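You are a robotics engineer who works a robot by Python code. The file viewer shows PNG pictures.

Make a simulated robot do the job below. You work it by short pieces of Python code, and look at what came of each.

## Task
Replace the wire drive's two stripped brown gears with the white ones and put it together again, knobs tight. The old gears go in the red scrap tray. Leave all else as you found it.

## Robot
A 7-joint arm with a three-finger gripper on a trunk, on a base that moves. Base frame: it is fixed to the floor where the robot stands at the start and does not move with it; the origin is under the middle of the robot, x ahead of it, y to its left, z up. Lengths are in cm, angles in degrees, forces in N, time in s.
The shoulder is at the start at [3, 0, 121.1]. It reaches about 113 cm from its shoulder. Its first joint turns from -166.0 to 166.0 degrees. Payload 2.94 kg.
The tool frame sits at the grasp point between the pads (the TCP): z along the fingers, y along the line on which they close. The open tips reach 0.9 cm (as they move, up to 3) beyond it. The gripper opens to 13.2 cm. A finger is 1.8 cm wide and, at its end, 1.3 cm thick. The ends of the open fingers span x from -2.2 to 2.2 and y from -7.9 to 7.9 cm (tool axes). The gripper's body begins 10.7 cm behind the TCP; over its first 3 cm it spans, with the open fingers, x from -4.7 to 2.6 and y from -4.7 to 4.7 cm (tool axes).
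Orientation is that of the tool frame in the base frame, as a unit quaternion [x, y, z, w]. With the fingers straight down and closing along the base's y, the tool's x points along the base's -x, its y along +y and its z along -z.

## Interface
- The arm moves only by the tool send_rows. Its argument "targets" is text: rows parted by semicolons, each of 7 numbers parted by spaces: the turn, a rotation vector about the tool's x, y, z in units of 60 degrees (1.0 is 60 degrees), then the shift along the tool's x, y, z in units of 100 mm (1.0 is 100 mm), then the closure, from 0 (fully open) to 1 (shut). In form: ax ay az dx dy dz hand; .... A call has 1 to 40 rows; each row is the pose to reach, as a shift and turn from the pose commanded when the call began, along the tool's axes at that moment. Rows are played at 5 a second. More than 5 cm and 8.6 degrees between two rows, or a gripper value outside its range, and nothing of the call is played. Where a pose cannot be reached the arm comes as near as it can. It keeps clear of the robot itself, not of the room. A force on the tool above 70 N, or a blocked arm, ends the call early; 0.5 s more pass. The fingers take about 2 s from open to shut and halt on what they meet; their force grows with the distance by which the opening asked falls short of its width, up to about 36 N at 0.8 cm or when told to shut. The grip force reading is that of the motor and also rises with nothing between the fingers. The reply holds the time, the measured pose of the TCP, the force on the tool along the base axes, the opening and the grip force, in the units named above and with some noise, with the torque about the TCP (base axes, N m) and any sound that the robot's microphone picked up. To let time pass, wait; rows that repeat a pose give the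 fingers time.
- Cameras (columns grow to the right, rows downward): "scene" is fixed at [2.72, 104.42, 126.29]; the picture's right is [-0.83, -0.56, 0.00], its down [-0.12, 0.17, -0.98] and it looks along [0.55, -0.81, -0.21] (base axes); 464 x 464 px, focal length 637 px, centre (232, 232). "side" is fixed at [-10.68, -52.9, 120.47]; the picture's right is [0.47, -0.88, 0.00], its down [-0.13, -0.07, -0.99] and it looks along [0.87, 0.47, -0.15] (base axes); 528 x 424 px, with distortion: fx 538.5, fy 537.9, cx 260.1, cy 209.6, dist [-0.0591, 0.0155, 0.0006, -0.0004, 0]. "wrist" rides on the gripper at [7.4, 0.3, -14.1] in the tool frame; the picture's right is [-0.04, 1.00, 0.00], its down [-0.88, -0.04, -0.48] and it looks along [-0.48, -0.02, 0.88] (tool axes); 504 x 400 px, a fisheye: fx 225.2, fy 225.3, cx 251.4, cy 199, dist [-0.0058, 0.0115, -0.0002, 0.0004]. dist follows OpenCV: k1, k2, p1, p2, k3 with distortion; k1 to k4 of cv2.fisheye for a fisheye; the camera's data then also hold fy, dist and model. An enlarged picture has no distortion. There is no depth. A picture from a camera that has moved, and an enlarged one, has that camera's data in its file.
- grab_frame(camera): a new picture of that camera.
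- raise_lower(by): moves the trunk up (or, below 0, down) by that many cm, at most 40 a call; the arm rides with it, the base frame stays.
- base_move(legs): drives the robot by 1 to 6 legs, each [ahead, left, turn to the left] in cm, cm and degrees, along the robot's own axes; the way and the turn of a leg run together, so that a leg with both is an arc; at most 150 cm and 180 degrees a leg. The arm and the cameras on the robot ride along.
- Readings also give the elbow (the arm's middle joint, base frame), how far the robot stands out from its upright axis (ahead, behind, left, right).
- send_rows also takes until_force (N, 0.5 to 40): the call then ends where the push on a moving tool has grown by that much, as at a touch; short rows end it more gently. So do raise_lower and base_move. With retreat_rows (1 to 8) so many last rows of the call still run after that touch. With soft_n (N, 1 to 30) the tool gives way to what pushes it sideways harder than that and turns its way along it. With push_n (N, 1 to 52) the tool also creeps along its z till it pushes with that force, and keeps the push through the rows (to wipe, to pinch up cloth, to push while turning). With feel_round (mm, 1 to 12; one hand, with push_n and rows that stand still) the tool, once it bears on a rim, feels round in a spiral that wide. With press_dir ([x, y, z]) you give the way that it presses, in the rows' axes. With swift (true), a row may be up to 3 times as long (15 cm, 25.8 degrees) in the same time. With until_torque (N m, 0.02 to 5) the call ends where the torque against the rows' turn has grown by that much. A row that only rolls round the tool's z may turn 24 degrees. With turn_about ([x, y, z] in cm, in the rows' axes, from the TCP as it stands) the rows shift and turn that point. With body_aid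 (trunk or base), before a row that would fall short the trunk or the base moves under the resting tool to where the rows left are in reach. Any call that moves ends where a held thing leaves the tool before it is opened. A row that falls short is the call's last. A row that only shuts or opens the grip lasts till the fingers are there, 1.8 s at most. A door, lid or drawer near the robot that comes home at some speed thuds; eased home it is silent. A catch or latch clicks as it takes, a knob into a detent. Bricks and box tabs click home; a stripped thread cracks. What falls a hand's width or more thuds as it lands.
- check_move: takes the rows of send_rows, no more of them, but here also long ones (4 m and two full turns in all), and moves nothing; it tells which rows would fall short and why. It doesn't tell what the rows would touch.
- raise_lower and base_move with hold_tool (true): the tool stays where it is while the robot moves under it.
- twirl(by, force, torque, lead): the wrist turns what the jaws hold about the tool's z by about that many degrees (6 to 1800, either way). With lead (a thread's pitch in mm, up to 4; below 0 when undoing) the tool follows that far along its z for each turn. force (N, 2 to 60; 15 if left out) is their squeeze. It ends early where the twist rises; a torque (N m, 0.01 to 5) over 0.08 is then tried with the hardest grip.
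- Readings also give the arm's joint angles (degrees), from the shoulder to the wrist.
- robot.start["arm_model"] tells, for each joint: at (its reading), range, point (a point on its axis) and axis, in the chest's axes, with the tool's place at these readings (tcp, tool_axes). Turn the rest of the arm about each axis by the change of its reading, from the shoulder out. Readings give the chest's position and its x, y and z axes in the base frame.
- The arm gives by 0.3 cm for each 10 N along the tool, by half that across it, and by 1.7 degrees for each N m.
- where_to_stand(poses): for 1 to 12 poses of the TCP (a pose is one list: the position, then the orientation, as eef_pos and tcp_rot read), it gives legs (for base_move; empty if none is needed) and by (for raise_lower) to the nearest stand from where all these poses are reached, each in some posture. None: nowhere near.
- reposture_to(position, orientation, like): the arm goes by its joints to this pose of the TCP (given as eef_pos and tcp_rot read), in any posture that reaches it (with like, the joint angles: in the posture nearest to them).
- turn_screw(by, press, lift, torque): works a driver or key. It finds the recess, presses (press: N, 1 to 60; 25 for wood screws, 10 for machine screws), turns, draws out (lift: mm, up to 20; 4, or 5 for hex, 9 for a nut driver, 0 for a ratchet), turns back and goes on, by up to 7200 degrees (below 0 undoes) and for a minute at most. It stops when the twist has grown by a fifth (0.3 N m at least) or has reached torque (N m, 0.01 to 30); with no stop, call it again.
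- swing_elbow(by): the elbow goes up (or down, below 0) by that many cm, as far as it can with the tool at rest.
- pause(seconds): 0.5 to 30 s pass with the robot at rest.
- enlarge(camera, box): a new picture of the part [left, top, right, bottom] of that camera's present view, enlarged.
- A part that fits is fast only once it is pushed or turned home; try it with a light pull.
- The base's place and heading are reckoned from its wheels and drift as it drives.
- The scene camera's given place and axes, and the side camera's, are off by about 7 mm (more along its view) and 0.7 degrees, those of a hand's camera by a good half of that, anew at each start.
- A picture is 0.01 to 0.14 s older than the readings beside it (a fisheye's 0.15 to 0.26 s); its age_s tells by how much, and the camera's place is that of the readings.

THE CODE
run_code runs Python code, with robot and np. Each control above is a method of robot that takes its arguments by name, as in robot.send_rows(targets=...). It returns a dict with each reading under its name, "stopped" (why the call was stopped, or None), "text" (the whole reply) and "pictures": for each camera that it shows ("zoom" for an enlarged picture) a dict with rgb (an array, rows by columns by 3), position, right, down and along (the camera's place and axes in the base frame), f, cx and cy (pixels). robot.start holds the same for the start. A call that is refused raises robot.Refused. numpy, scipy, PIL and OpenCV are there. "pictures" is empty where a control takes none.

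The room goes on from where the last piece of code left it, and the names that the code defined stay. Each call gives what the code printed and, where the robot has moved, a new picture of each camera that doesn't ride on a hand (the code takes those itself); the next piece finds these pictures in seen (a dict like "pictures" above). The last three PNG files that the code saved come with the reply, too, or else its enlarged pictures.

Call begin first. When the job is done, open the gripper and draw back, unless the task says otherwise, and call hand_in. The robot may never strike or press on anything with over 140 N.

Request:
begin()

```text
The code runs in /workdir/runs/start0.
time_s: 0.0
eef_pos: [32.72, -37.68, 115.72]
tcp_rot: [0.0, 1.0, 0.0, -0.001]
force: [0.3, -0.3, 0.8]
torque: [-0.01, -0.01, -0.01]
grip_width: 13.2
finger_force: 0.0
joint angles: [51.9, 1.3, 17.4, 106.8, 0.1, 54.4, -51.9]
elbow: [10.36, -9.06, 163.24]
trunk travel left (down, up): [-27.5, 26.5]
robot x, y, heading: [-0.09, -0.21, 0.3]
stands out: [39.1, 27.0, 27.0, 46.5]
chest position: [0.25, -0.22, 121.08]
chest axes: [[1.0, 0.0, -0.0024], [0.0, 1.0, 0.0015], [0.0024, -0.0015, 1.0]]
at 0 s; pictures: scene, side
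```

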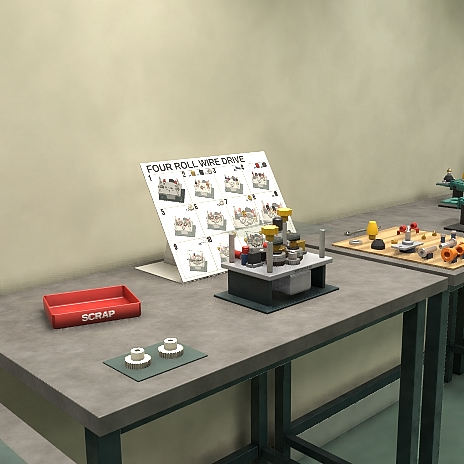

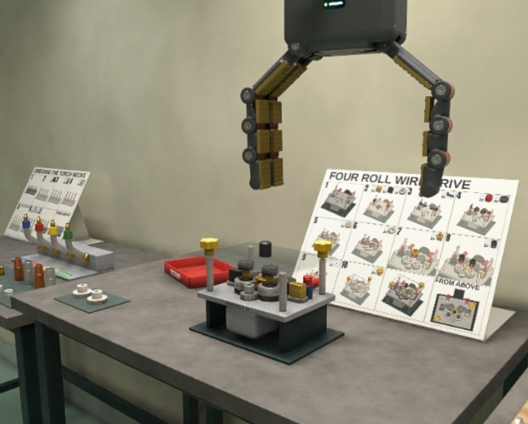

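```python
from PIL import Image
import json
print(robot.start.keys())
print(robot.start["arm_model"])
def save(p,name):
    Image.fromarray(np.asarray(p['rgb']).astype(np.uint8)).save(name)
r=robot.enlarge(camera="side",box=[290,160,528,345]); save(r['pictures']['zoom'],'a.png')
print({k:v for k,v in r['pictures']['zoom'].items() if k!='rgb'}, r['pictures']['zoom']['rgb'].shape)
r=robot.enlarge(camera="side",box=[180,220,350,370]); save(r['pictures']['zoom'],'b.png')
r=robot.enlarge(camera="scene",box=[210,190,345,325]); save(r['pictures']['zoom'],'c.png')
```

```text
dict_keys(['stopped', 'text', 'time_s', 'eef_pos', 'tcp_rot', 'force', 'torque', 'grip_width', 'finger_force', 'joint angles', 'elbow', 'trunk travel left (down, up)', 'robot x, y, heading', 'stands out', 'chest position', 'chest axes', 'pictures', 'arm_model'])
{'at': [51.87, 1.27, 17.44, 106.8, 0.05, 54.42, -51.9], 'range': [[-164.0, 164.0], [-84.0, 118.0], [-26.0, 95.0], [2.0, 147.0], [-164.0, 164.0], [-115.0, 115.0], [-172.0, 172.0]], 'point': [[2.75, 0.15, -17.69], [2.71, 0.18, 0.11], [2.96, -0.18, 22.47], [9.77, -8.89, 42.34], [17.91, -19.26, 38.09], [32.06, -37.25, 21.84], [32.09, -37.27, 14.84]], 'axis': [[0.0024, -0.0015, -1.0], [0.7866, 0.6175, 0.001], [0.7866, 0.6175, 0.001], [0.7866, 0.6175, 0.001], [0.5041, -0.6411, -0.5787], [0.7869, 0.6171, 0.0018], [0.0038, -0.002, -1.0]], 'slides': [False, False, False, False, False, False, False], 'tcp': [32.16, -37.3, -4.96], 'tool_axes': [[-1.0, 0.0, -0.0038], [0.0, 1.0, -0.002], [0.0038, -0.002, -1.0]]}
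{'position': array([-10.68, -52.9 , 120.47]), 'right': array([ 0.4738, -0.8807,  0.    ]), 'down': array([-0.1321, -0.0711, -0.9887]), 'along': array([ 0.8707,  0.4684, -0.15  ]), 'f': 1171.1, 'cx': -65.2, 'cy': 117.4, 'age_s': 0.072} (425, 528, 3)
at 0 s; pictures: a.png, b.png, c.png
```

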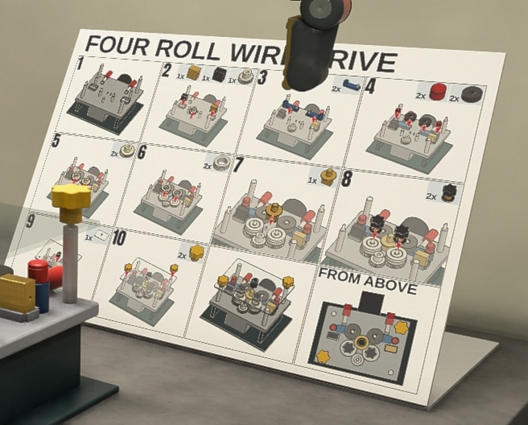

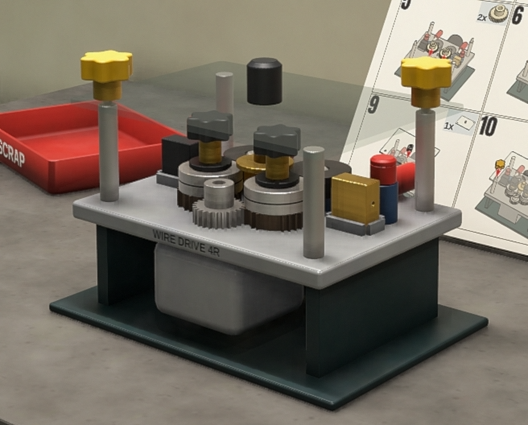

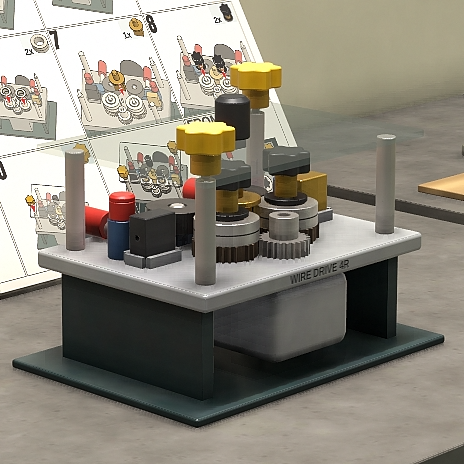

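```python
def zoom(cam,box,name=None):
    r=robot.enlarge(camera=cam,box=box); p=r['pictures']['zoom']
    if name: save(p,name)
    return p
def tile(ps,name,cols=2):
    ims=[np.asarray(p['rgb']).astype(np.uint8) if isinstance(p,dict) else p for p in ps]
    h=max(i.shape[0] for i in ims); w=max(i.shape[1] for i in ims)
    rows=(len(ims)+cols-1)//cols
    out=np.zeros((rows*h,cols*w,3),np.uint8)
    for k,i in enumerate(ims):
        out[(k//cols)*h:(k//cols)*h+i.shape[0],(k%cols)*w:(k%cols)*w+i.shape[1]]=i
    Image.fromarray(out).save(name)
ps=[zoom("side",b) for b in ([318,178,406,248],[400,180,488,250],[305,215,393,285],[385,222,473,292])]
tile(ps,'a.png')
ps=[zoom("side",b) for b in ([425,185,513,255],[425,225,513,295],[330,258,418,328],[410,268,498,338])]
tile(ps,'b.png')
ps=[zoom("scene",b) for b in ([140,155,217,232],[205,150,282,227],[160,200,237,277],[200,190,277,267])]
tile(ps,'c.png')
```

```text
at 0 s; pictures: a.png, b.png, c.png
```

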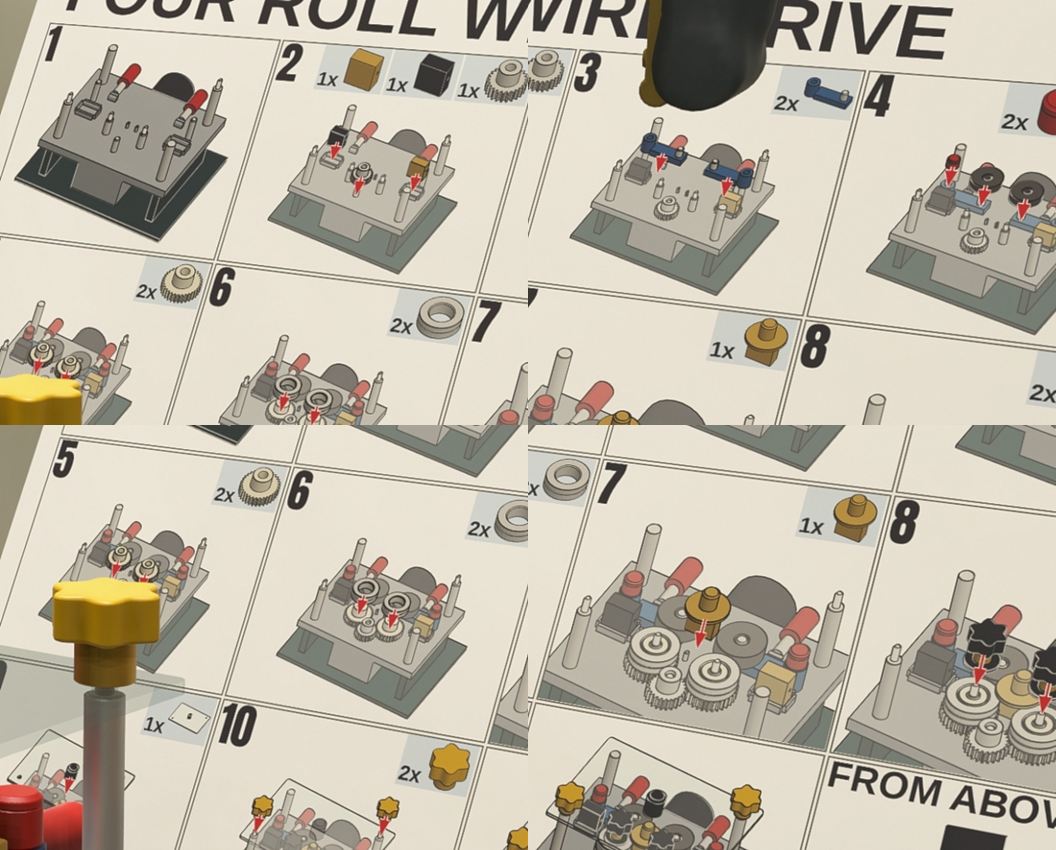

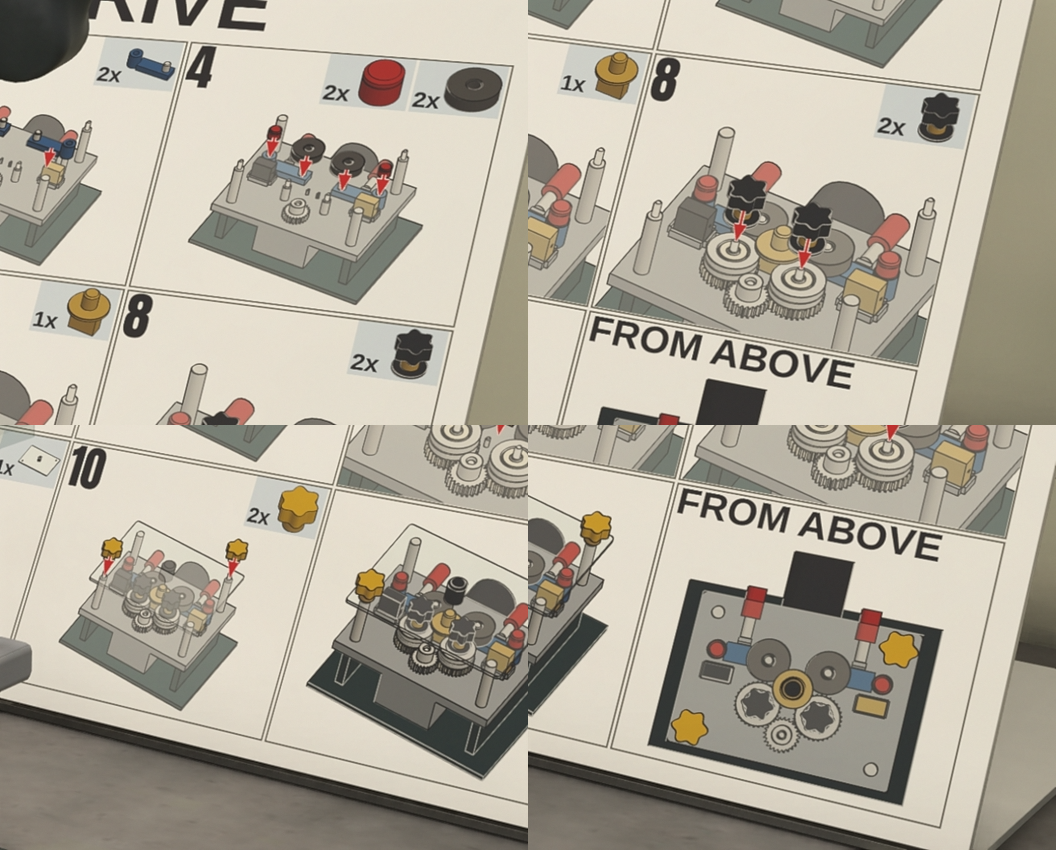

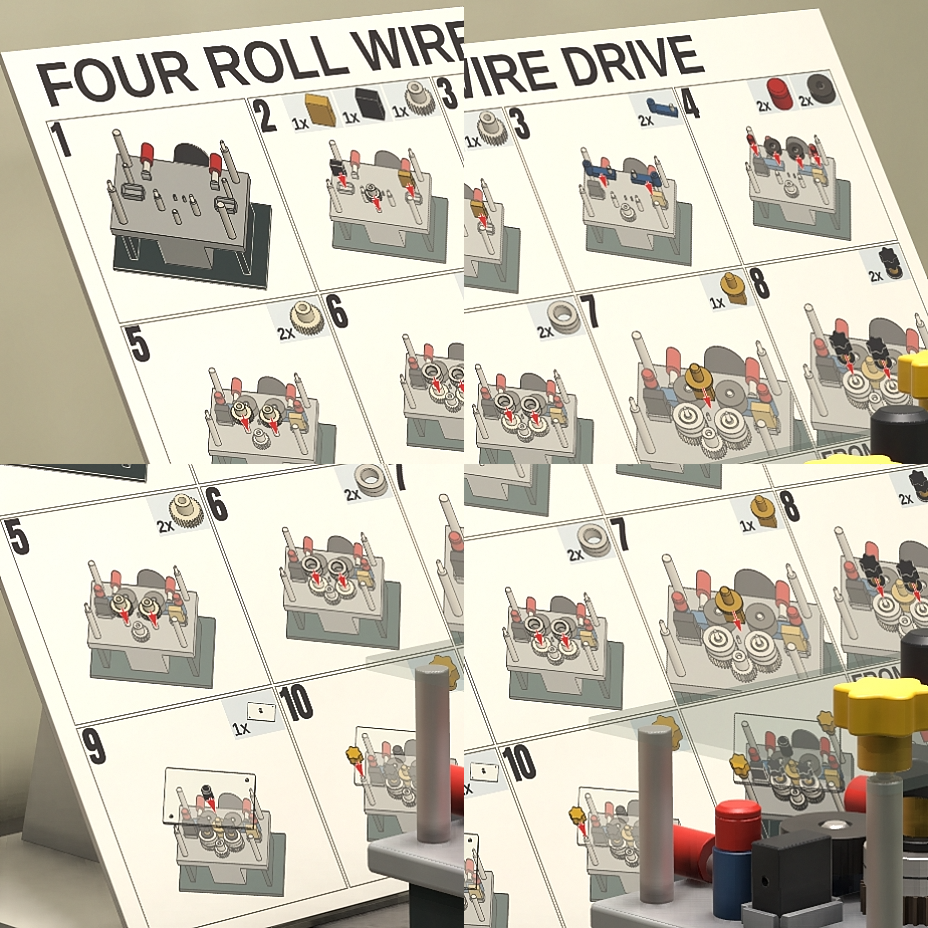

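```python
import cv2
from scipy.spatial.transform import Rotation as Rot
def ray(p,u,v):
    f=p['f']; fy=p.get('fy',f)
    if p.get('dist') is not None:
        K=np.array([[f,0,p['cx']],[0,fy,p['cy']],[0,0,1.]]); D=np.array(p['dist'],float)
        pt=np.array([[[u,v]]],float)
        if 'fish' in str(p.get('model','')):
            x,y=cv2.fisheye.undistortPoints(pt,K,D[:4])[0,0]
        else: x,y=cv2.undistortPoints(pt,K,D)[0,0]
    else: x,y=(u-p['cx'])/f,(v-p['cy'])/fy
    d=np.array(p['along'])+x*np.array(p['right'])+y*np.array(p['down'])
    return np.array(p['position'],float),d/np.linalg.norm(d)
def proj(p,X):
    d=np.array(X,float)-np.array(p['position'])
    c=np.array([d@np.array(p['right']),d@np.array(p['down']),d@np.array(p['along'])])
    f=p['f']; fy=p.get('fy',f)
    if p.get('dist') is not None:
        K=np.array([[f,0,p['cx']],[0,fy,p['cy']],[0,0,1.]]); D=np.array(p['dist'],float)
        if 'fish' in str(p.get('model','')):
            return cv2.fisheye.projectPoints(c.reshape(1,1,3),np.zeros(3),np.zeros(3),K,D[:4])[0][0,0]
        return cv2.projectPoints(c.reshape(1,1,3),np.zeros(3),np.zeros(3),K,D)[0][0,0]
    return np.array([p['cx']+f*c[0]/c[2],p['cy']+fy*c[1]/c[2]])
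def tri(*rays):
    A=np.zeros((3,3));b=np.zeros(3)
    for o,d in rays:
        M=np.eye(3)-np.outer(d,d);A+=M;b+=M@o
    X=np.linalg.solve(A,b)
    return X,[float(np.linalg.norm(np.cross(X-o,d))) for o,d in rays]
def onz(p,u,v,z):
    o,d=ray(p,u,v); return o+d*(z-o[2])/d[2]
np.set_printoptions(precision=2,suppress=True)
S=zoom("side",[180,220,350,370]); C=zoom("scene",[210,190,345,325])
pts={'yA':((106,56),(205,126)),'yB':((426,62),(256,67)),'handle':((264,61),(231,97)),'postFR':((314,149),(386,137)),'postBL':((224,75),(74,151)),'pinion':((219,181),(284,214)),'kL':((210,116),(228,165)),'kR':((277,130),(289,150)),'basecorner':((334,404),(444,336)),'basecornerL':((50,307),(200,423))}
for k,(a,b) in pts.items():
    print(k,*tri(ray(S,*a),ray(C,*b)))
w=robot.grab_frame(camera="wrist")['pictures']['wrist']; save(w,'a.png'); print({k:v for k,v in w.items() if k!='rgb'})
```

```text
yA [ 65.81  -1.64 101.17] [0.06430062726842567, 0.06430062726844886]
yB [ 72.87 -19.96 101.28] [0.1081207757453819, 0.10812077574536187]
handle [ 69.41 -10.77 101.07] [0.09555376753104658, 0.09555376753106411]
postFR [ 62.18 -17.69  98.2 ] [0.08836006531843885, 0.08836006531846088]
postBL [76.51 -3.98 98.05] [0.13071570123540083, 0.1307157012354164]
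pinion [65.14 -9.99 94.45] [0.15391700498548389, 0.15391700498550565]
kL [67.87 -7.83 97.57] [0.14905063000372853, 0.1490506300036881]
kR [ 66.58 -13.13  97.67] [0.11424086893651797, 0.11424086893652297]
basecorner [ 59.06 -20.45  85.12] [0.1805007838230677, 0.18050078382305793]
basecornerL [63.97  1.74 84.77] [0.239571995847804, 0.2395719958478217]
{'position': array([ 25.18, -37.33, 129.75]), 'right': array([0.04, 1.  , 0.  ]), 'down': array([ 0.88, -0.04,  0.48]), 'along': array([ 0.47, -0.02, -0.88]), 'f': 225.2, 'cx': 251.4, 'cy': 199.0, 'fy': 225.3, 'dist': array([-0.01,  0.01, -0.  ,  0.  ]), 'model': 'fisheye', 'age_s': 0.235}
at 0 s; pictures: a.png
```

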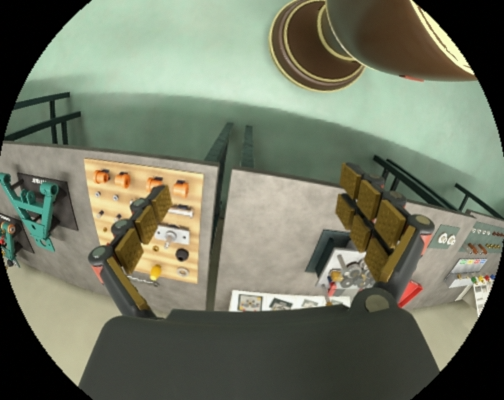

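```python
S2=zoom("side",[50,255,140,327],'a.png'); C2=zoom("scene",[95,305,215,425],'b.png')
sc=robot.start['pictures']['scene']; sd=robot.start['pictures']['side']
for n,uv in {'tabcornerNear':(100,420),'tabcornerR':(447,280),'tabL':(0,296),'tray1':(54,328),'tray2':(140,318),'mat1':(103,362),'mat2':(139,381),'mat3':(208,355),'board1':(185,283),'board0':(135,268)}.items(): print(n,onz(sc,*uv,84.4))
for n,uv in {'tabcorner':(12,292),'tabedge':(290,424),'tabR':(480,424),'tabback':(528,315),'board':(484,342),'tray':(200,288)}.items(): print(n,onz(sd,*uv,84.4))
C3=zoom("scene",[30,255,150,375],'c.png')
```

```text
tabcornerNear [60.57 50.32 84.4 ]
tabcornerR [ 41.58 -41.9   84.4 ]
tabL [117.3   24.22  84.4 ]
tray1 [92.55 30.71 84.4 ]
tray2 [83.09 17.72 84.4 ]
mat1 [73.89 36.64 84.4 ]
mat2 [64.33 38.61 84.4 ]
mat3 [61.58 24.85 84.4 ]
board1 [90.55 -5.69 84.4 ]
board0 [108.96  -8.95  84.4 ]
tabcorner [64.15 50.37 84.4 ]
tabedge [ 44.93 -27.18  84.4 ]
tabR [ 55.7  -48.11  84.4 ]
tabback [102.09 -51.99  84.4 ]
board [ 83.7  -45.67  84.4 ]
tray [87.17 15.29 84.4 ]
at 0 s; pictures: a.png, b.png, c.png
```

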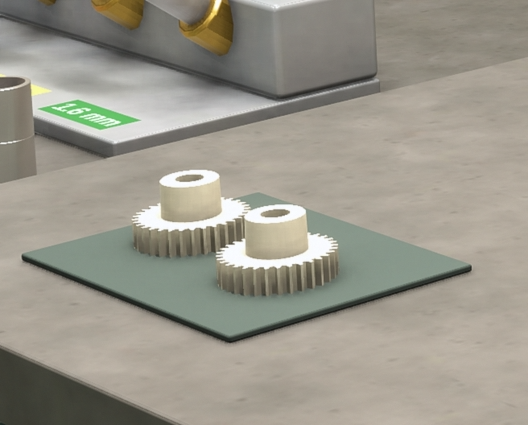

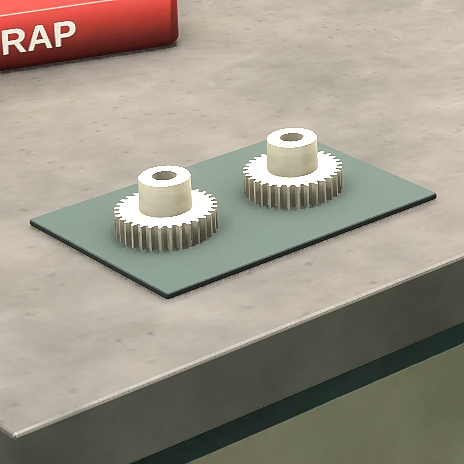

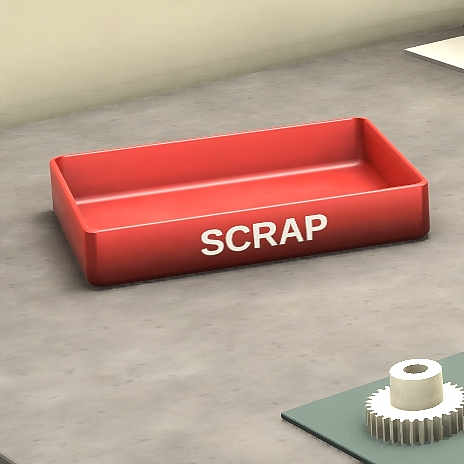

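```python
print(tri(ray(S2,190,178),ray(C2,165,175)),tri(ray(S2,276,213),ray(C2,292,136)))
print('matcorner',tri(ray(S2,230,339),ray(C2,436,196)),tri(ray(S2,22,257),ray(C2,166,296)))
last=robot.start
G=[0.0]
def upd(r):
    global last
    last=r; return r
def pose(r=None):
    r=r or last
    return np.array(r['eef_pos'],float),Rot.from_quat(r['tcp_rot'])
def show(r=None):
    r=r or last
    p,R=pose(r); M=R.as_matrix()
    print('t',r['time_s'],'pos',p,'z',M[:,2].round(3).tolist(),'yaw %.1f'%np.degrees(np.arctan2(-M[0,1],M[1,1])),'F',r['force'],'T',r['torque'],'w',r['grip_width'],'gf',r['finger_force'],'stop',r['stopped'])
def rows2txt(rows): return ';'.join(' '.join('%.5f'%x for x in r) for r in rows)
def grip(g,n=1,**k):
    G[0]=g
    return upd(robot.send_rows(targets=rows2txt([[0,0,0,0,0,0,g]]*n),**k))
ps=[]
for g in (0.5,0.65,0.8,0.9):
    r=grip(g); show()
    ps.append(zoom("side",[270,90,420,240]))
tile(ps,'a.png')
print(r['text'])
```

```text
(array([69.14, 33.67, 86.81]), [0.30674939307007704, 0.30674939307008997]) (array([67.39, 27.56, 86.88]), [0.27685719904259326, 0.27685719904260125])
matcorner (array([62.03, 24.49, 84.35]), [0.3046708595252985, 0.30467085952527073]) (array([65.1 , 38.16, 84.24]), [0.3023260890062917, 0.3023260890062948])
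t 2.1 pos [ 32.55 -37.49 115.75] z [0.0, -0.002, -1.0] yaw -0.0 F [0.1, -1.0, -0.1] T [0.04, 0.0, -0.03] w 6.58 gf 0.1 stop None
t 3.2 pos [ 32.59 -37.48 115.74] z [-0.002, -0.002, -1.0] yaw 0.0 F [0.0, -0.2, 0.1] T [0.01, 0.01, 0.01] w 4.69 gf 0.0 stop None
t 4.2 pos [ 32.58 -37.52 115.71] z [-0.002, -0.002, -1.0] yaw 0.0 F [0.1, -0.1, 1.0] T [0.01, 0.0, 0.01] w 2.67 gf 0.0 stop None
t 5.2 pos [ 32.59 -37.47 115.74] z [-0.004, 0.002, -1.0] yaw -0.0 F [-1.0, 0.2, -0.1] T [0.01, -0.02, 0.02] w 1.29 gf 0.2 stop None
time_s: 5.2
eef_pos: [32.59, -37.47, 115.74]
tcp_rot: [0.0, 1.0, 0.001, -0.002]
force: [-1.0, 0.2, -0.1]
mean force: [0.19, 0.19, 0.2]
torque: [0.01, -0.02, 0.02]
grip_width: 1.29
finger_force: 0.2
joint angles: [51.8, 1.0, 17.4, 106.9, -0.1, 54.7, -51.7]
elbow: [10.14, -8.95, 163.33]
joints allow a turn about the tool's z of: [220.0, -120.0]
trunk travel left (down, up): [-27.5, 26.5]
robot x, y, heading: [-0.09, -0.21, 0.3]
stands out: [39.1, 27.0, 27.0, 44.0]
chest position: [0.25, -0.22, 121.08]
chest axes: [[1.0, 0.0, -0.0024], [0.0, 1.0, 0.0015], [0.0024, -0.0015, 1.0]]
at 5 s; pictures: scene, side, a.png
```

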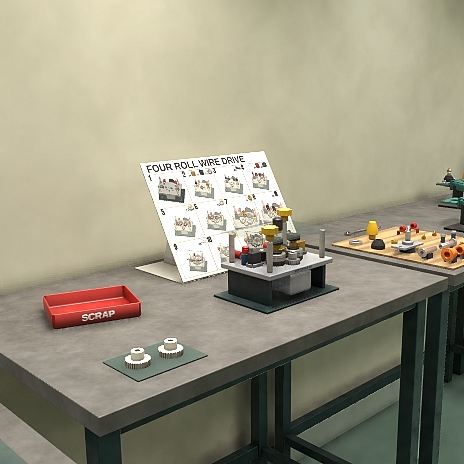

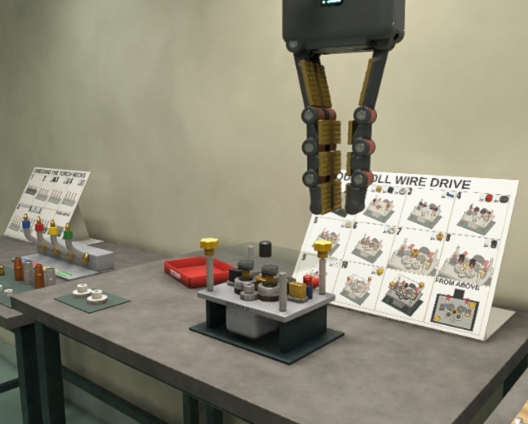

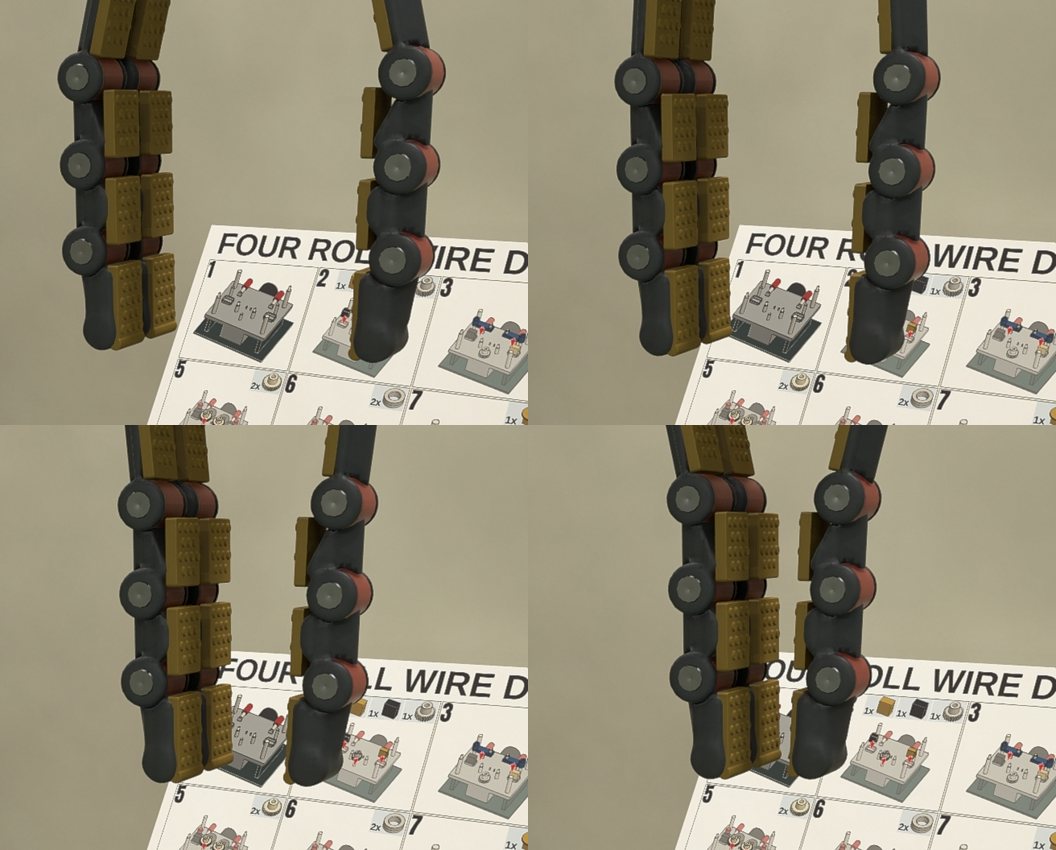

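```python
R0=Rot.from_quat([0,1,0,0])
def RY(yaw,tilt=0):
    # tilt: fingers lean outward (toward +x of the yawed frame)
    return Rot.from_euler('z',yaw,degrees=True)*Rot.from_euler('y',-tilt,degrees=True)*R0
def relrow(p0,R0_,p,R,g):
    rv=(R0_.inv()*R).as_rotvec(degrees=True)/60; d=R0_.inv().apply(np.array(p)-p0)/10
    return [*rv,*d,g]
def chk(p,R):
    p0,Rc=pose(); r=robot.check_move(targets=rows2txt([relrow(p0,Rc,p,R,G[0])])); print(p,r['text'])
for i,(g,p) in enumerate(zip((0.5,0.65,0.8,0.9),ps)):
    uv=[(374,362),(874-528,363),(313,785-425),(820-528,779-425)][i]
    o,d=ray(p,*uv); t=(32.58-o[0])/d[0]; print(g,o+t*d)
chk([90,20,92],RY(12)); chk([90,20,92],RY(12,20)); chk([69,34,90],RY(0)); chk([77,-11,110],RY(-12))
S3=zoom("side",[155,245,245,317],'a.png')
print(tri(ray(S3,45,100),ray(C3,88,233)))
```

```text
0.5 [ 32.58 -41.26 113.18]
0.65 [ 32.58 -40.43 113.08]
0.8 [ 32.58 -39.43 113.09]
0.9 [ 32.58 -38.78 113.23]
[90, 20, 92] would fall short: row 1 (row 1: the arm is stretched; short by 3.2 cm and 0.0 degrees; no clear posture reaches the last pose from here; it does with the base 10.0 cm ahead and 0.0 to the left; it does with the tool turned by [25.0, -16.0, 0.0] degrees about the base axes; with body_aid the robot looks for a place from which the rows are in reach)
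[90, 20, 92] every row is in reach
[69, 34, 90] every row is in reach
[77, -11, 110] every row is in reach
(array([92.89, 30.6 , 87.09]), [0.30541256147648227, 0.3054125614764447])
at 5 s; pictures: scene, side, a.png
```

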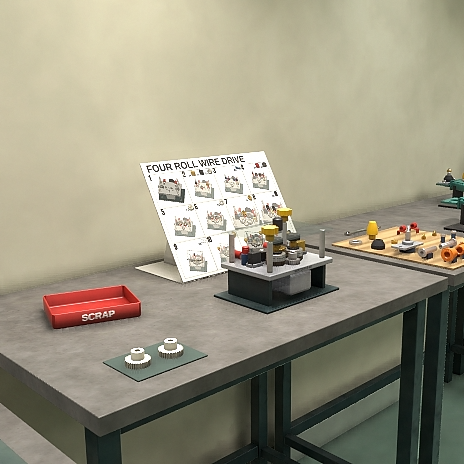

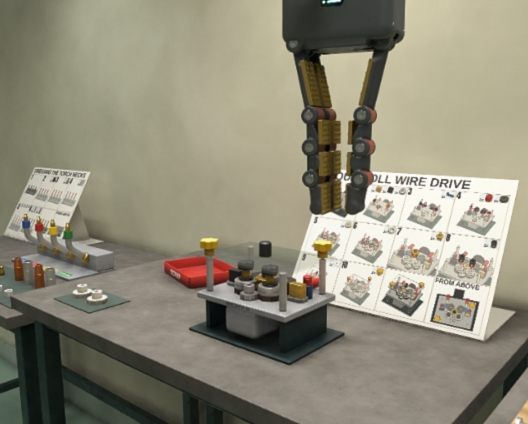

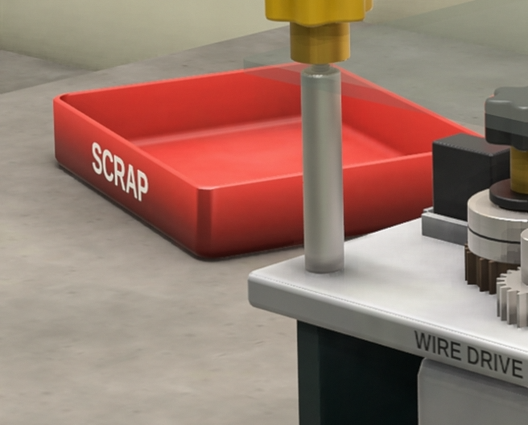

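```python
from scipy.spatial.transform import Slerp
CMD=[None]   # last commanded pose (None -> use measured)
def cur():
    return CMD[0] if CMD[0] is not None else pose()
def goto(p,R=None,g=None,step=4.0,astep=8.0,hold=0,quiet=False,**k):
    p0,Rc=cur(); p=np.array(p,float)
    if R is None: R=Rc
    if g is not None: G[0]=g
    ang=np.degrees((Rc.inv()*R).magnitude()); dist=np.linalg.norm(p-p0)
    n=max(1,int(np.ceil(max(dist/step,ang/astep)-1e-6)))
    assert n+hold<=40, n
    sl=Slerp([0,1],Rot.concatenate([Rc,R]))
    rows=[relrow(p0,Rc,p0+(p-p0)*i/n,sl(i/n),G[0]) for i in range(1,n+1)]
    rows+= [rows[-1]]*hold
    r=upd(robot.send_rows(targets=rows2txt(rows),**k))
    free = r['stopped'] is None and not any(x in k for x in ('push_n','soft_n')) and 'short' not in r['text']
    CMD[0]=(p,R) if free else None
    if not quiet: show()
    extra(r)
    return r
STD=('time_s','eef_pos','tcp_rot','force','mean force','torque','grip_width','finger_force','joint angles','elbow','joints allow','trunk travel','robot x','stands out','chest')
def extra(r):
    for l in r['text'].split('\n'):
        if l.strip() and not l.startswith(STD): print('   >>',l)
def wrist(name=None):
    p=robot.grab_frame(camera="wrist")['pictures']['wrist']
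    if name: save(p,name)
    return p
def look(cam,X,half,name=None):
    # enlarged picture round a point, half = half width in cm
    base={'side':sd,'scene':sc}.get(cam) or wrist()
    uv=proj(base,X); d=np.linalg.norm(np.array(X)-base['position'])
    H,W=base['rgb'].shape[:2]
    hw=max(half*base['f']/d,W/12); hh=hw*H/W
    u=min(max(uv[0],hw),W-hw); v=min(max(uv[1],hh),H-hh)
    return zoom(cam,[int(round(u-hw)),int(round(v-hh)),int(round(u+hw)),int(round(v+hh))],name)
grip(0.0)
goto([74,-12,112],RY(-12.5))
print(last['joint angles'])
robot.pause(seconds=0.5)
W0=wrist('a.png'); Z0=look('wrist',[69.4,-10.8,94],14,'b.png'); print({k:v for k,v in Z0.items() if k!='rgb'})
```

```text
t 11.3 pos [ 74.23 -11.97 111.87] z [-0.001, -0.008, -1.0] yaw -12.4 F [-0.3, 0.0, -1.2] T [-0.04, -0.01, 0.03] w 13.19 gf 0.1 stop None
[9.6, 35.2, 10.6, 68.0, -0.5, 65.8, 3.0]
{'position': array([ 66.8 , -10.05, 125.96]), 'right': array([ 0.26,  0.97, -0.01]), 'down': array([ 0.85, -0.22,  0.48]), 'along': array([ 0.46, -0.13, -0.88]), 'f': 424.8, 'cx': 247.0, 'cy': 486.4, 'age_s': 0.208}
at 12 s; pictures: scene, side, a.png, b.png
```

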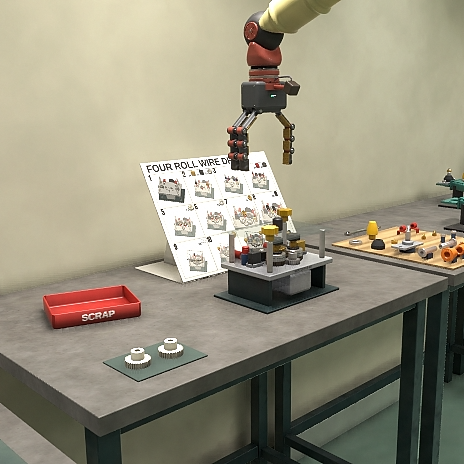

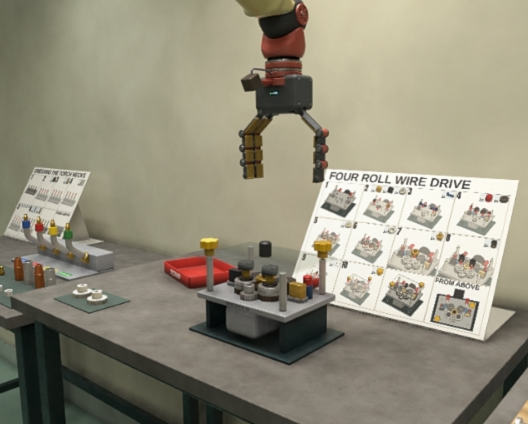

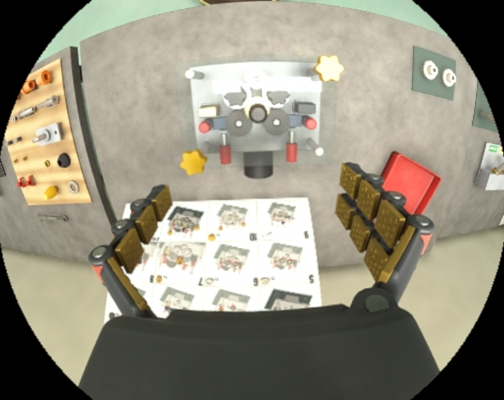

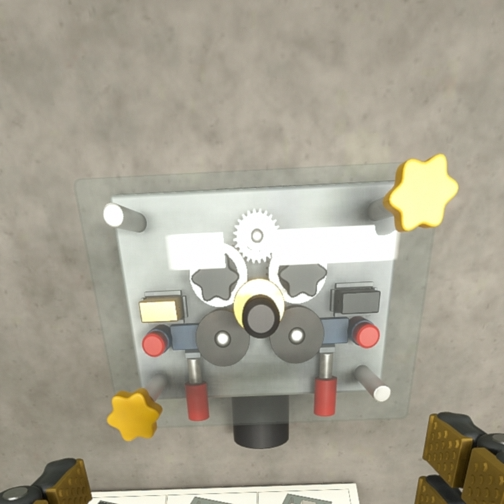

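```python
import time
P=[];Q=[]
t0=time.time()
for i in range(8):
    r=robot.grab_frame(camera="wrist"); p=r['pictures']['wrist']
    print(r.get('time_s'),r.get('eef_pos'),r.get('tcp_rot'),np.round(p['position'],3).tolist(),np.round(p['along'],4).tolist())
print(time.time()-t0, r['text'])
t0=time.time()
for i in range(8):
    r=robot.pause(seconds=0.5); print(r['time_s'],r['eef_pos'],r['tcp_rot'],r['force'],r['joint angles'])
print(time.time()-t0, r['text'])
```

```text
None None None [66.8, -10.05, 125.96] [0.4592, -0.1302, -0.8787]
None None None [66.8, -10.05, 125.96] [0.4592, -0.1302, -0.8787]
None None None [66.8, -10.05, 125.96] [0.4592, -0.1302, -0.8787]
None None None [66.8, -10.05, 125.96] [0.4592, -0.1302, -0.8787]
None None None [66.8, -10.05, 125.96] [0.4592, -0.1302, -0.8787]
None None None [66.8, -10.05, 125.96] [0.4592, -0.1302, -0.8787]
None None None [66.8, -10.05, 125.96] [0.4592, -0.1302, -0.8787]
None None None [66.8, -10.05, 125.96] [0.4592, -0.1302, -0.8787]
7.261905670166016 taken
12.3 [74.22, -11.98, 111.9] [0.108, 0.994, -0.004, 0.001] [0.1, 0.3, 0.1] [9.6, 35.1, 10.6, 68.0, -0.5, 65.8, 3.0]
12.8 [74.22, -11.98, 111.9] [0.108, 0.994, -0.004, 0.001] [-0.6, 0.0, 0.0] [9.6, 35.1, 10.6, 68.0, -0.5, 65.8, 3.0]
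13.4 [74.22, -11.98, 111.9] [0.108, 0.994, -0.004, 0.001] [-0.7, 0.6, -0.1] [9.6, 35.1, 10.6, 68.0, -0.5, 65.8, 3.0]
13.9 [74.22, -11.98, 111.9] [0.108, 0.994, -0.004, 0.001] [0.2, 0.2, -0.1] [9.6, 35.1, 10.6, 68.0, -0.5, 65.8, 3.0]
14.4 [74.22, -11.98, 111.9] [0.108, 0.994, -0.004, 0.001] [-0.1, -0.1, 0.1] [9.6, 35.1, 10.6, 68.0, -0.5, 65.8, 3.0]
14.9 [74.22, -11.98, 111.9] [0.108, 0.994, -0.004, 0.001] [0.0, -0.3, 0.1] [9.6, 35.1, 10.6, 68.0, -0.5, 65.8, 3.0]
15.4 [74.22, -11.98, 111.9] [0.108, 0.994, -0.004, 0.001] [-0.4, -0.6, -0.4] [9.6, 35.1, 10.6, 68.0, -0.5, 65.8, 3.0]
15.9 [74.22, -11.98, 111.9] [0.108, 0.994, -0.004, 0.001] [-0.1, 0.1, 0.4] [9.6, 35.1, 10.6, 68.0, -0.5, 65.8, 3.0]
2.509950637817383 time_s: 15.9
eef_pos: [74.22, -11.98, 111.9]
tcp_rot: [0.108, 0.994, -0.004, 0.001]
force: [-0.1, 0.1, 0.4]
mean force: [-0.06, -0.27, -0.23]
torque: [-0.01, 0.01, 0.01]
grip_width: 13.19
finger_force: 0.1
joint angles: [9.6, 35.1, 10.6, 68.0, -0.5, 65.8, 3.0]
elbow: [34.07, -5.13, 152.02]
trunk travel left (down, up): [-27.5, 26.5]
robot x, y, heading: [-0.09, -0.21, 0.3]
stands out: [79.3, 27.0, 27.0, 27.0]
chest position: [0.74, 0.02, 121.01]
chest axes: [[1.0, 0.0, -0.0061], [0.0, 1.0, 0.0], [0.0061, 0.0, 1.0]]
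at 16 s; pictures: scene, side
```

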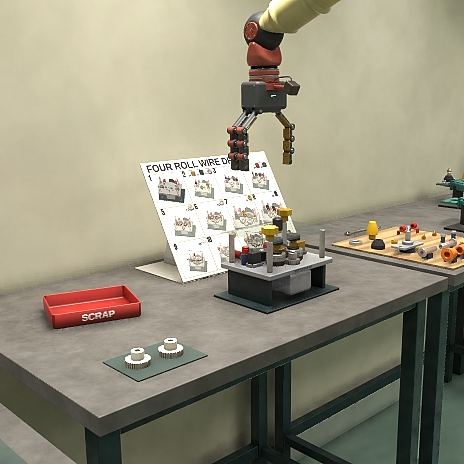

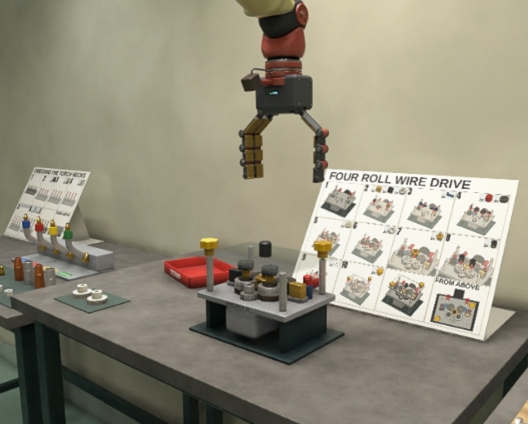

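```python
def rest(t=0.5):
    return upd(robot.pause(seconds=t))
def fine(p,R,n=2,tol=0.03,atol=0.15,quiet=False):
    # closed-loop: move so that the measured pose is (p,R); free air only
    p=np.array(p,float)
    for i in range(n+1):
        pm,Rm=pose()
        e=p-pm; eR=(Rm.inv()*R)
        if np.linalg.norm(e)<tol and np.degrees(eR.magnitude())<atol or i==n: break
        upd(robot.send_rows(targets=rows2txt([relrow(pm,Rm,p,R,G[0])]*2)))
    CMD[0]=(p,R)
    if not quiet: show()
def ortho(p,c,half,z=None,res=0.025,yaw=0):
    # top view; picture up = +x (turned by yaw), picture left = +y
    z=c[2] if z is None else z
    n=int(round(2*half/res)); a=(np.arange(n)-(n-1)/2)*res
    V,U=np.meshgrid(a,a,indexing='ij')
    cs,sn=np.cos(np.radians(yaw)),np.sin(np.radians(yaw))
    X=c[0]+(-V)*cs-(-U)*sn; Y=c[1]+(-V)*sn+(-U)*cs
    D=np.stack([X,Y,np.full_like(X,z)],-1)-np.array(p['position'])
    w=D@np.array(p['along'])
    mx=p['cx']+p['f']*(D@np.array(p['right']))/w; my=p['cy']+p['f']*(D@np.array(p['down']))/w
    return cv2.remap(np.asarray(p['rgb']).astype(np.uint8),mx.astype(np.float32),my.astype(np.float32),cv2.INTER_CUBIC)
DC=np.array([69.4,-10.8,95])
views=[]
for yaw in (-12.5,-72.5,-132.5,47.5,107.5):
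    goto([69.4,-10.8,108],RY(yaw),quiet=True); fine([69.4,-10.8,108],RY(yaw)); rest()
    print(last['joint angles'])
    v={'pose':pose(),'all':look('wrist',DC,11)}
    v['tiles']=[look('wrist',DC+Rot.from_euler('z',-12.5,degrees=True).apply([a,b,2]),5.5) for a in (-3.5,3.5) for b in (-5.5,5.5)]
    views.append(v)
tile([ortho(v['all'],DC,12,98,0.05,-12.5) for v in views],'a.png',3)
```

```text
t 19.3 pos [ 69.22 -10.77 107.91] z [-0.008, -0.001, -1.0] yaw -12.6 F [0.3, 0.3, 0.3] T [-0.02, 0.0, -0.05] w 13.19 gf 0.0 stop None
[9.3, 29.0, 15.4, 77.8, 0.0, 57.8, 3.4]
t 23.1 pos [ 69.43 -10.78 108.03] z [-0.002, 0.007, -1.0] yaw -72.6 F [0.1, 0.5, -0.6] T [0.02, -0.02, -0.02] w 13.19 gf 0.0 stop None
[9.4, 28.9, 15.8, 77.3, 0.3, 57.9, 62.9]
t 26.5 pos [ 69.49 -10.88 108.04] z [0.003, -0.001, -1.0] yaw -132.6 F [-0.3, 0.8, -0.8] T [0.01, 0.02, 0.0] w 13.19 gf 0.0 stop None
[9.4, 28.5, 16.3, 77.3, 0.1, 57.4, 123.1]
   >> out of reach, approached as far as the arm can: row 7 (row 7: joint 7 at its end (1 is at the shoulder); short by 0.1 cm and 5.0 degrees)
Traceback (most recent call last):
  File "code9", line 28, in <module>
    goto([69.4,-10.8,108],RY(yaw),quiet=True); fine([69.4,-10.8,108],RY(yaw)); rest()
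                                               ~~~~^^^^^^^^^^^^^^^^^^^^^^^^^^
  File "code9", line 11, in fine
    upd(robot.send_rows(targets=rows2txt([relrow(pm,Rm,p,R,G[0])]*2)))
        ~~~~~~~~~~~~~~~^^^^^^^^^^^^^^^^^^^^^^^^^^^^^^^^^^^^^^^^^^^^^^
Refused: row 1 steps farther than a row can; nothing moved
at 29 s; pictures: scene, side, 099_zoom.png, 101_zoom.png, 103_zoom.png
```

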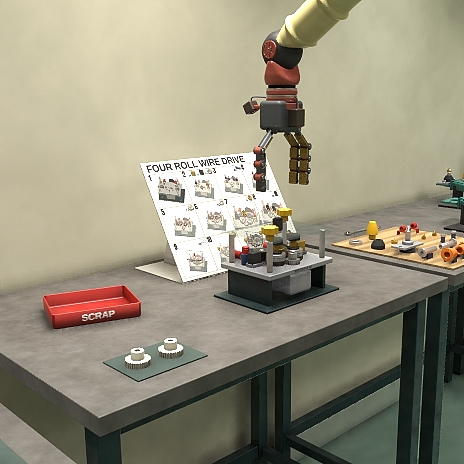

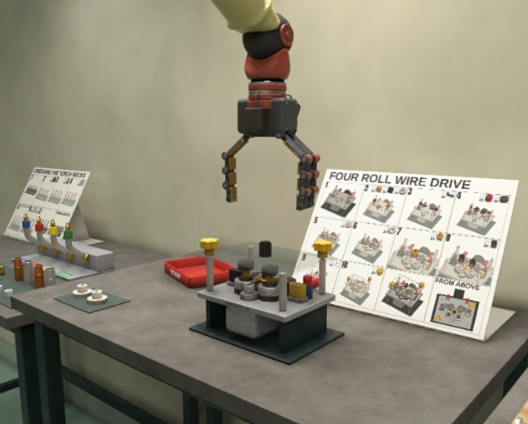

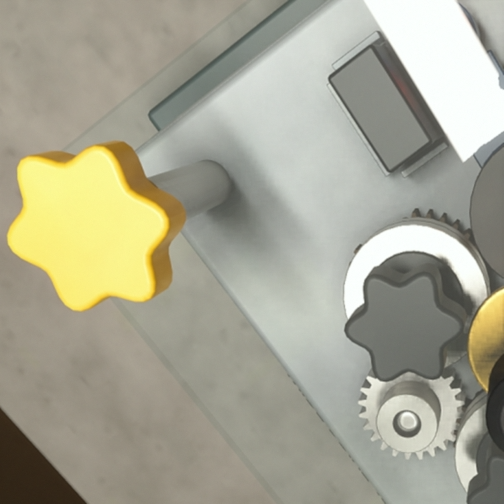

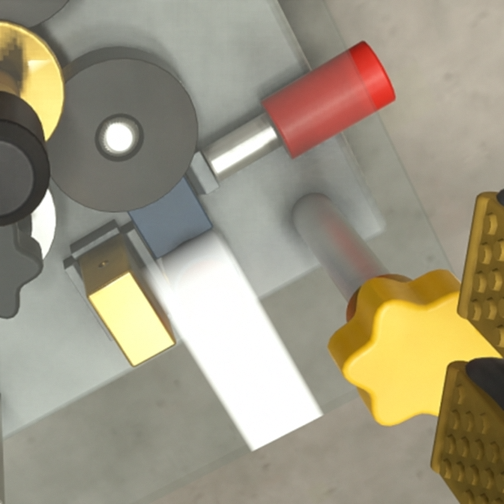

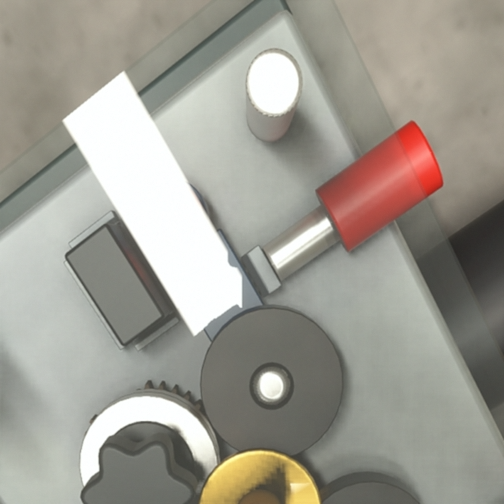

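```python
def addview(p,R):
    goto(p,R,quiet=True); fine(p,R); rest()
    print(last['joint angles'])
    v={'pose':pose(),'all':look('wrist',DC,11)}
    v['tiles']=[look('wrist',DC+Rot.from_euler('z',-12.5,degrees=True).apply([a,b,2]),5.5) for a in (-3.5,3.5) for b in (-5.5,5.5)]
    views.append(v)
CMD[0]=None
goto([69.4,-10.8,108],RY(-70))
for yaw in (47.5,107.5,152): addview([69.4,-10.8,108],RY(yaw))
goto([69.4,-10.8,108],RY(50))
addview([77,-12.5,110],RY(-12.5))
tile([ortho(v['all'],DC,12,98,0.05,-12.5) for v in views],'a.png',3)
```

```text
t 32.5 pos [ 69.39 -10.81 108.04] z [0.003, -0.002, -1.0] yaw -69.8 F [-0.1, -0.3, -0.3] T [0.02, 0.01, -0.01] w 13.19 gf 0.1 stop None
t 36.9 pos [ 69.35 -10.67 107.92] z [-0.003, 0.003, -1.0] yaw 47.2 F [-0.2, 0.4, 0.2] T [-0.02, -0.04, 0.02] w 13.19 gf 0.0 stop None
[9.4, 29.2, 17.3, 77.1, 0.1, 56.3, -56.7]
t 40.9 pos [ 69.39 -10.72 108.01] z [0.0, -0.0, -1.0] yaw 107.2 F [-0.2, 0.4, 0.9] T [0.01, 0.02, 0.01] w 13.19 gf 0.0 stop None
[9.2, 28.8, 17.8, 77.1, 0.0, 56.0, -116.5]
t 44.1 pos [ 69.44 -10.77 107.93] z [0.001, -0.006, -1.0] yaw 152.2 F [-0.2, 0.1, -0.4] T [0.0, 0.01, 0.06] w 13.19 gf 0.1 stop None
[9.2, 28.7, 18.0, 76.9, -0.3, 56.0, -161.2]
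t 47.9 pos [ 69.28 -10.83 107.89] z [-0.001, -0.003, -1.0] yaw 49.9 F [-0.3, -0.2, -0.2] T [0.02, 0.0, -0.05] w 13.19 gf 0.0 stop None
t 51.1 pos [ 77.1  -12.57 110.01] z [0.002, -0.002, -1.0] yaw -12.9 F [-0.7, 0.9, -0.3] T [0.0, 0.0, -0.04] w 13.19 gf 0.0 stop None
[9.7, 40.2, 12.4, 60.9, 0.1, 66.0, 3.1]
at 52 s; pictures: scene, side, a.png
```

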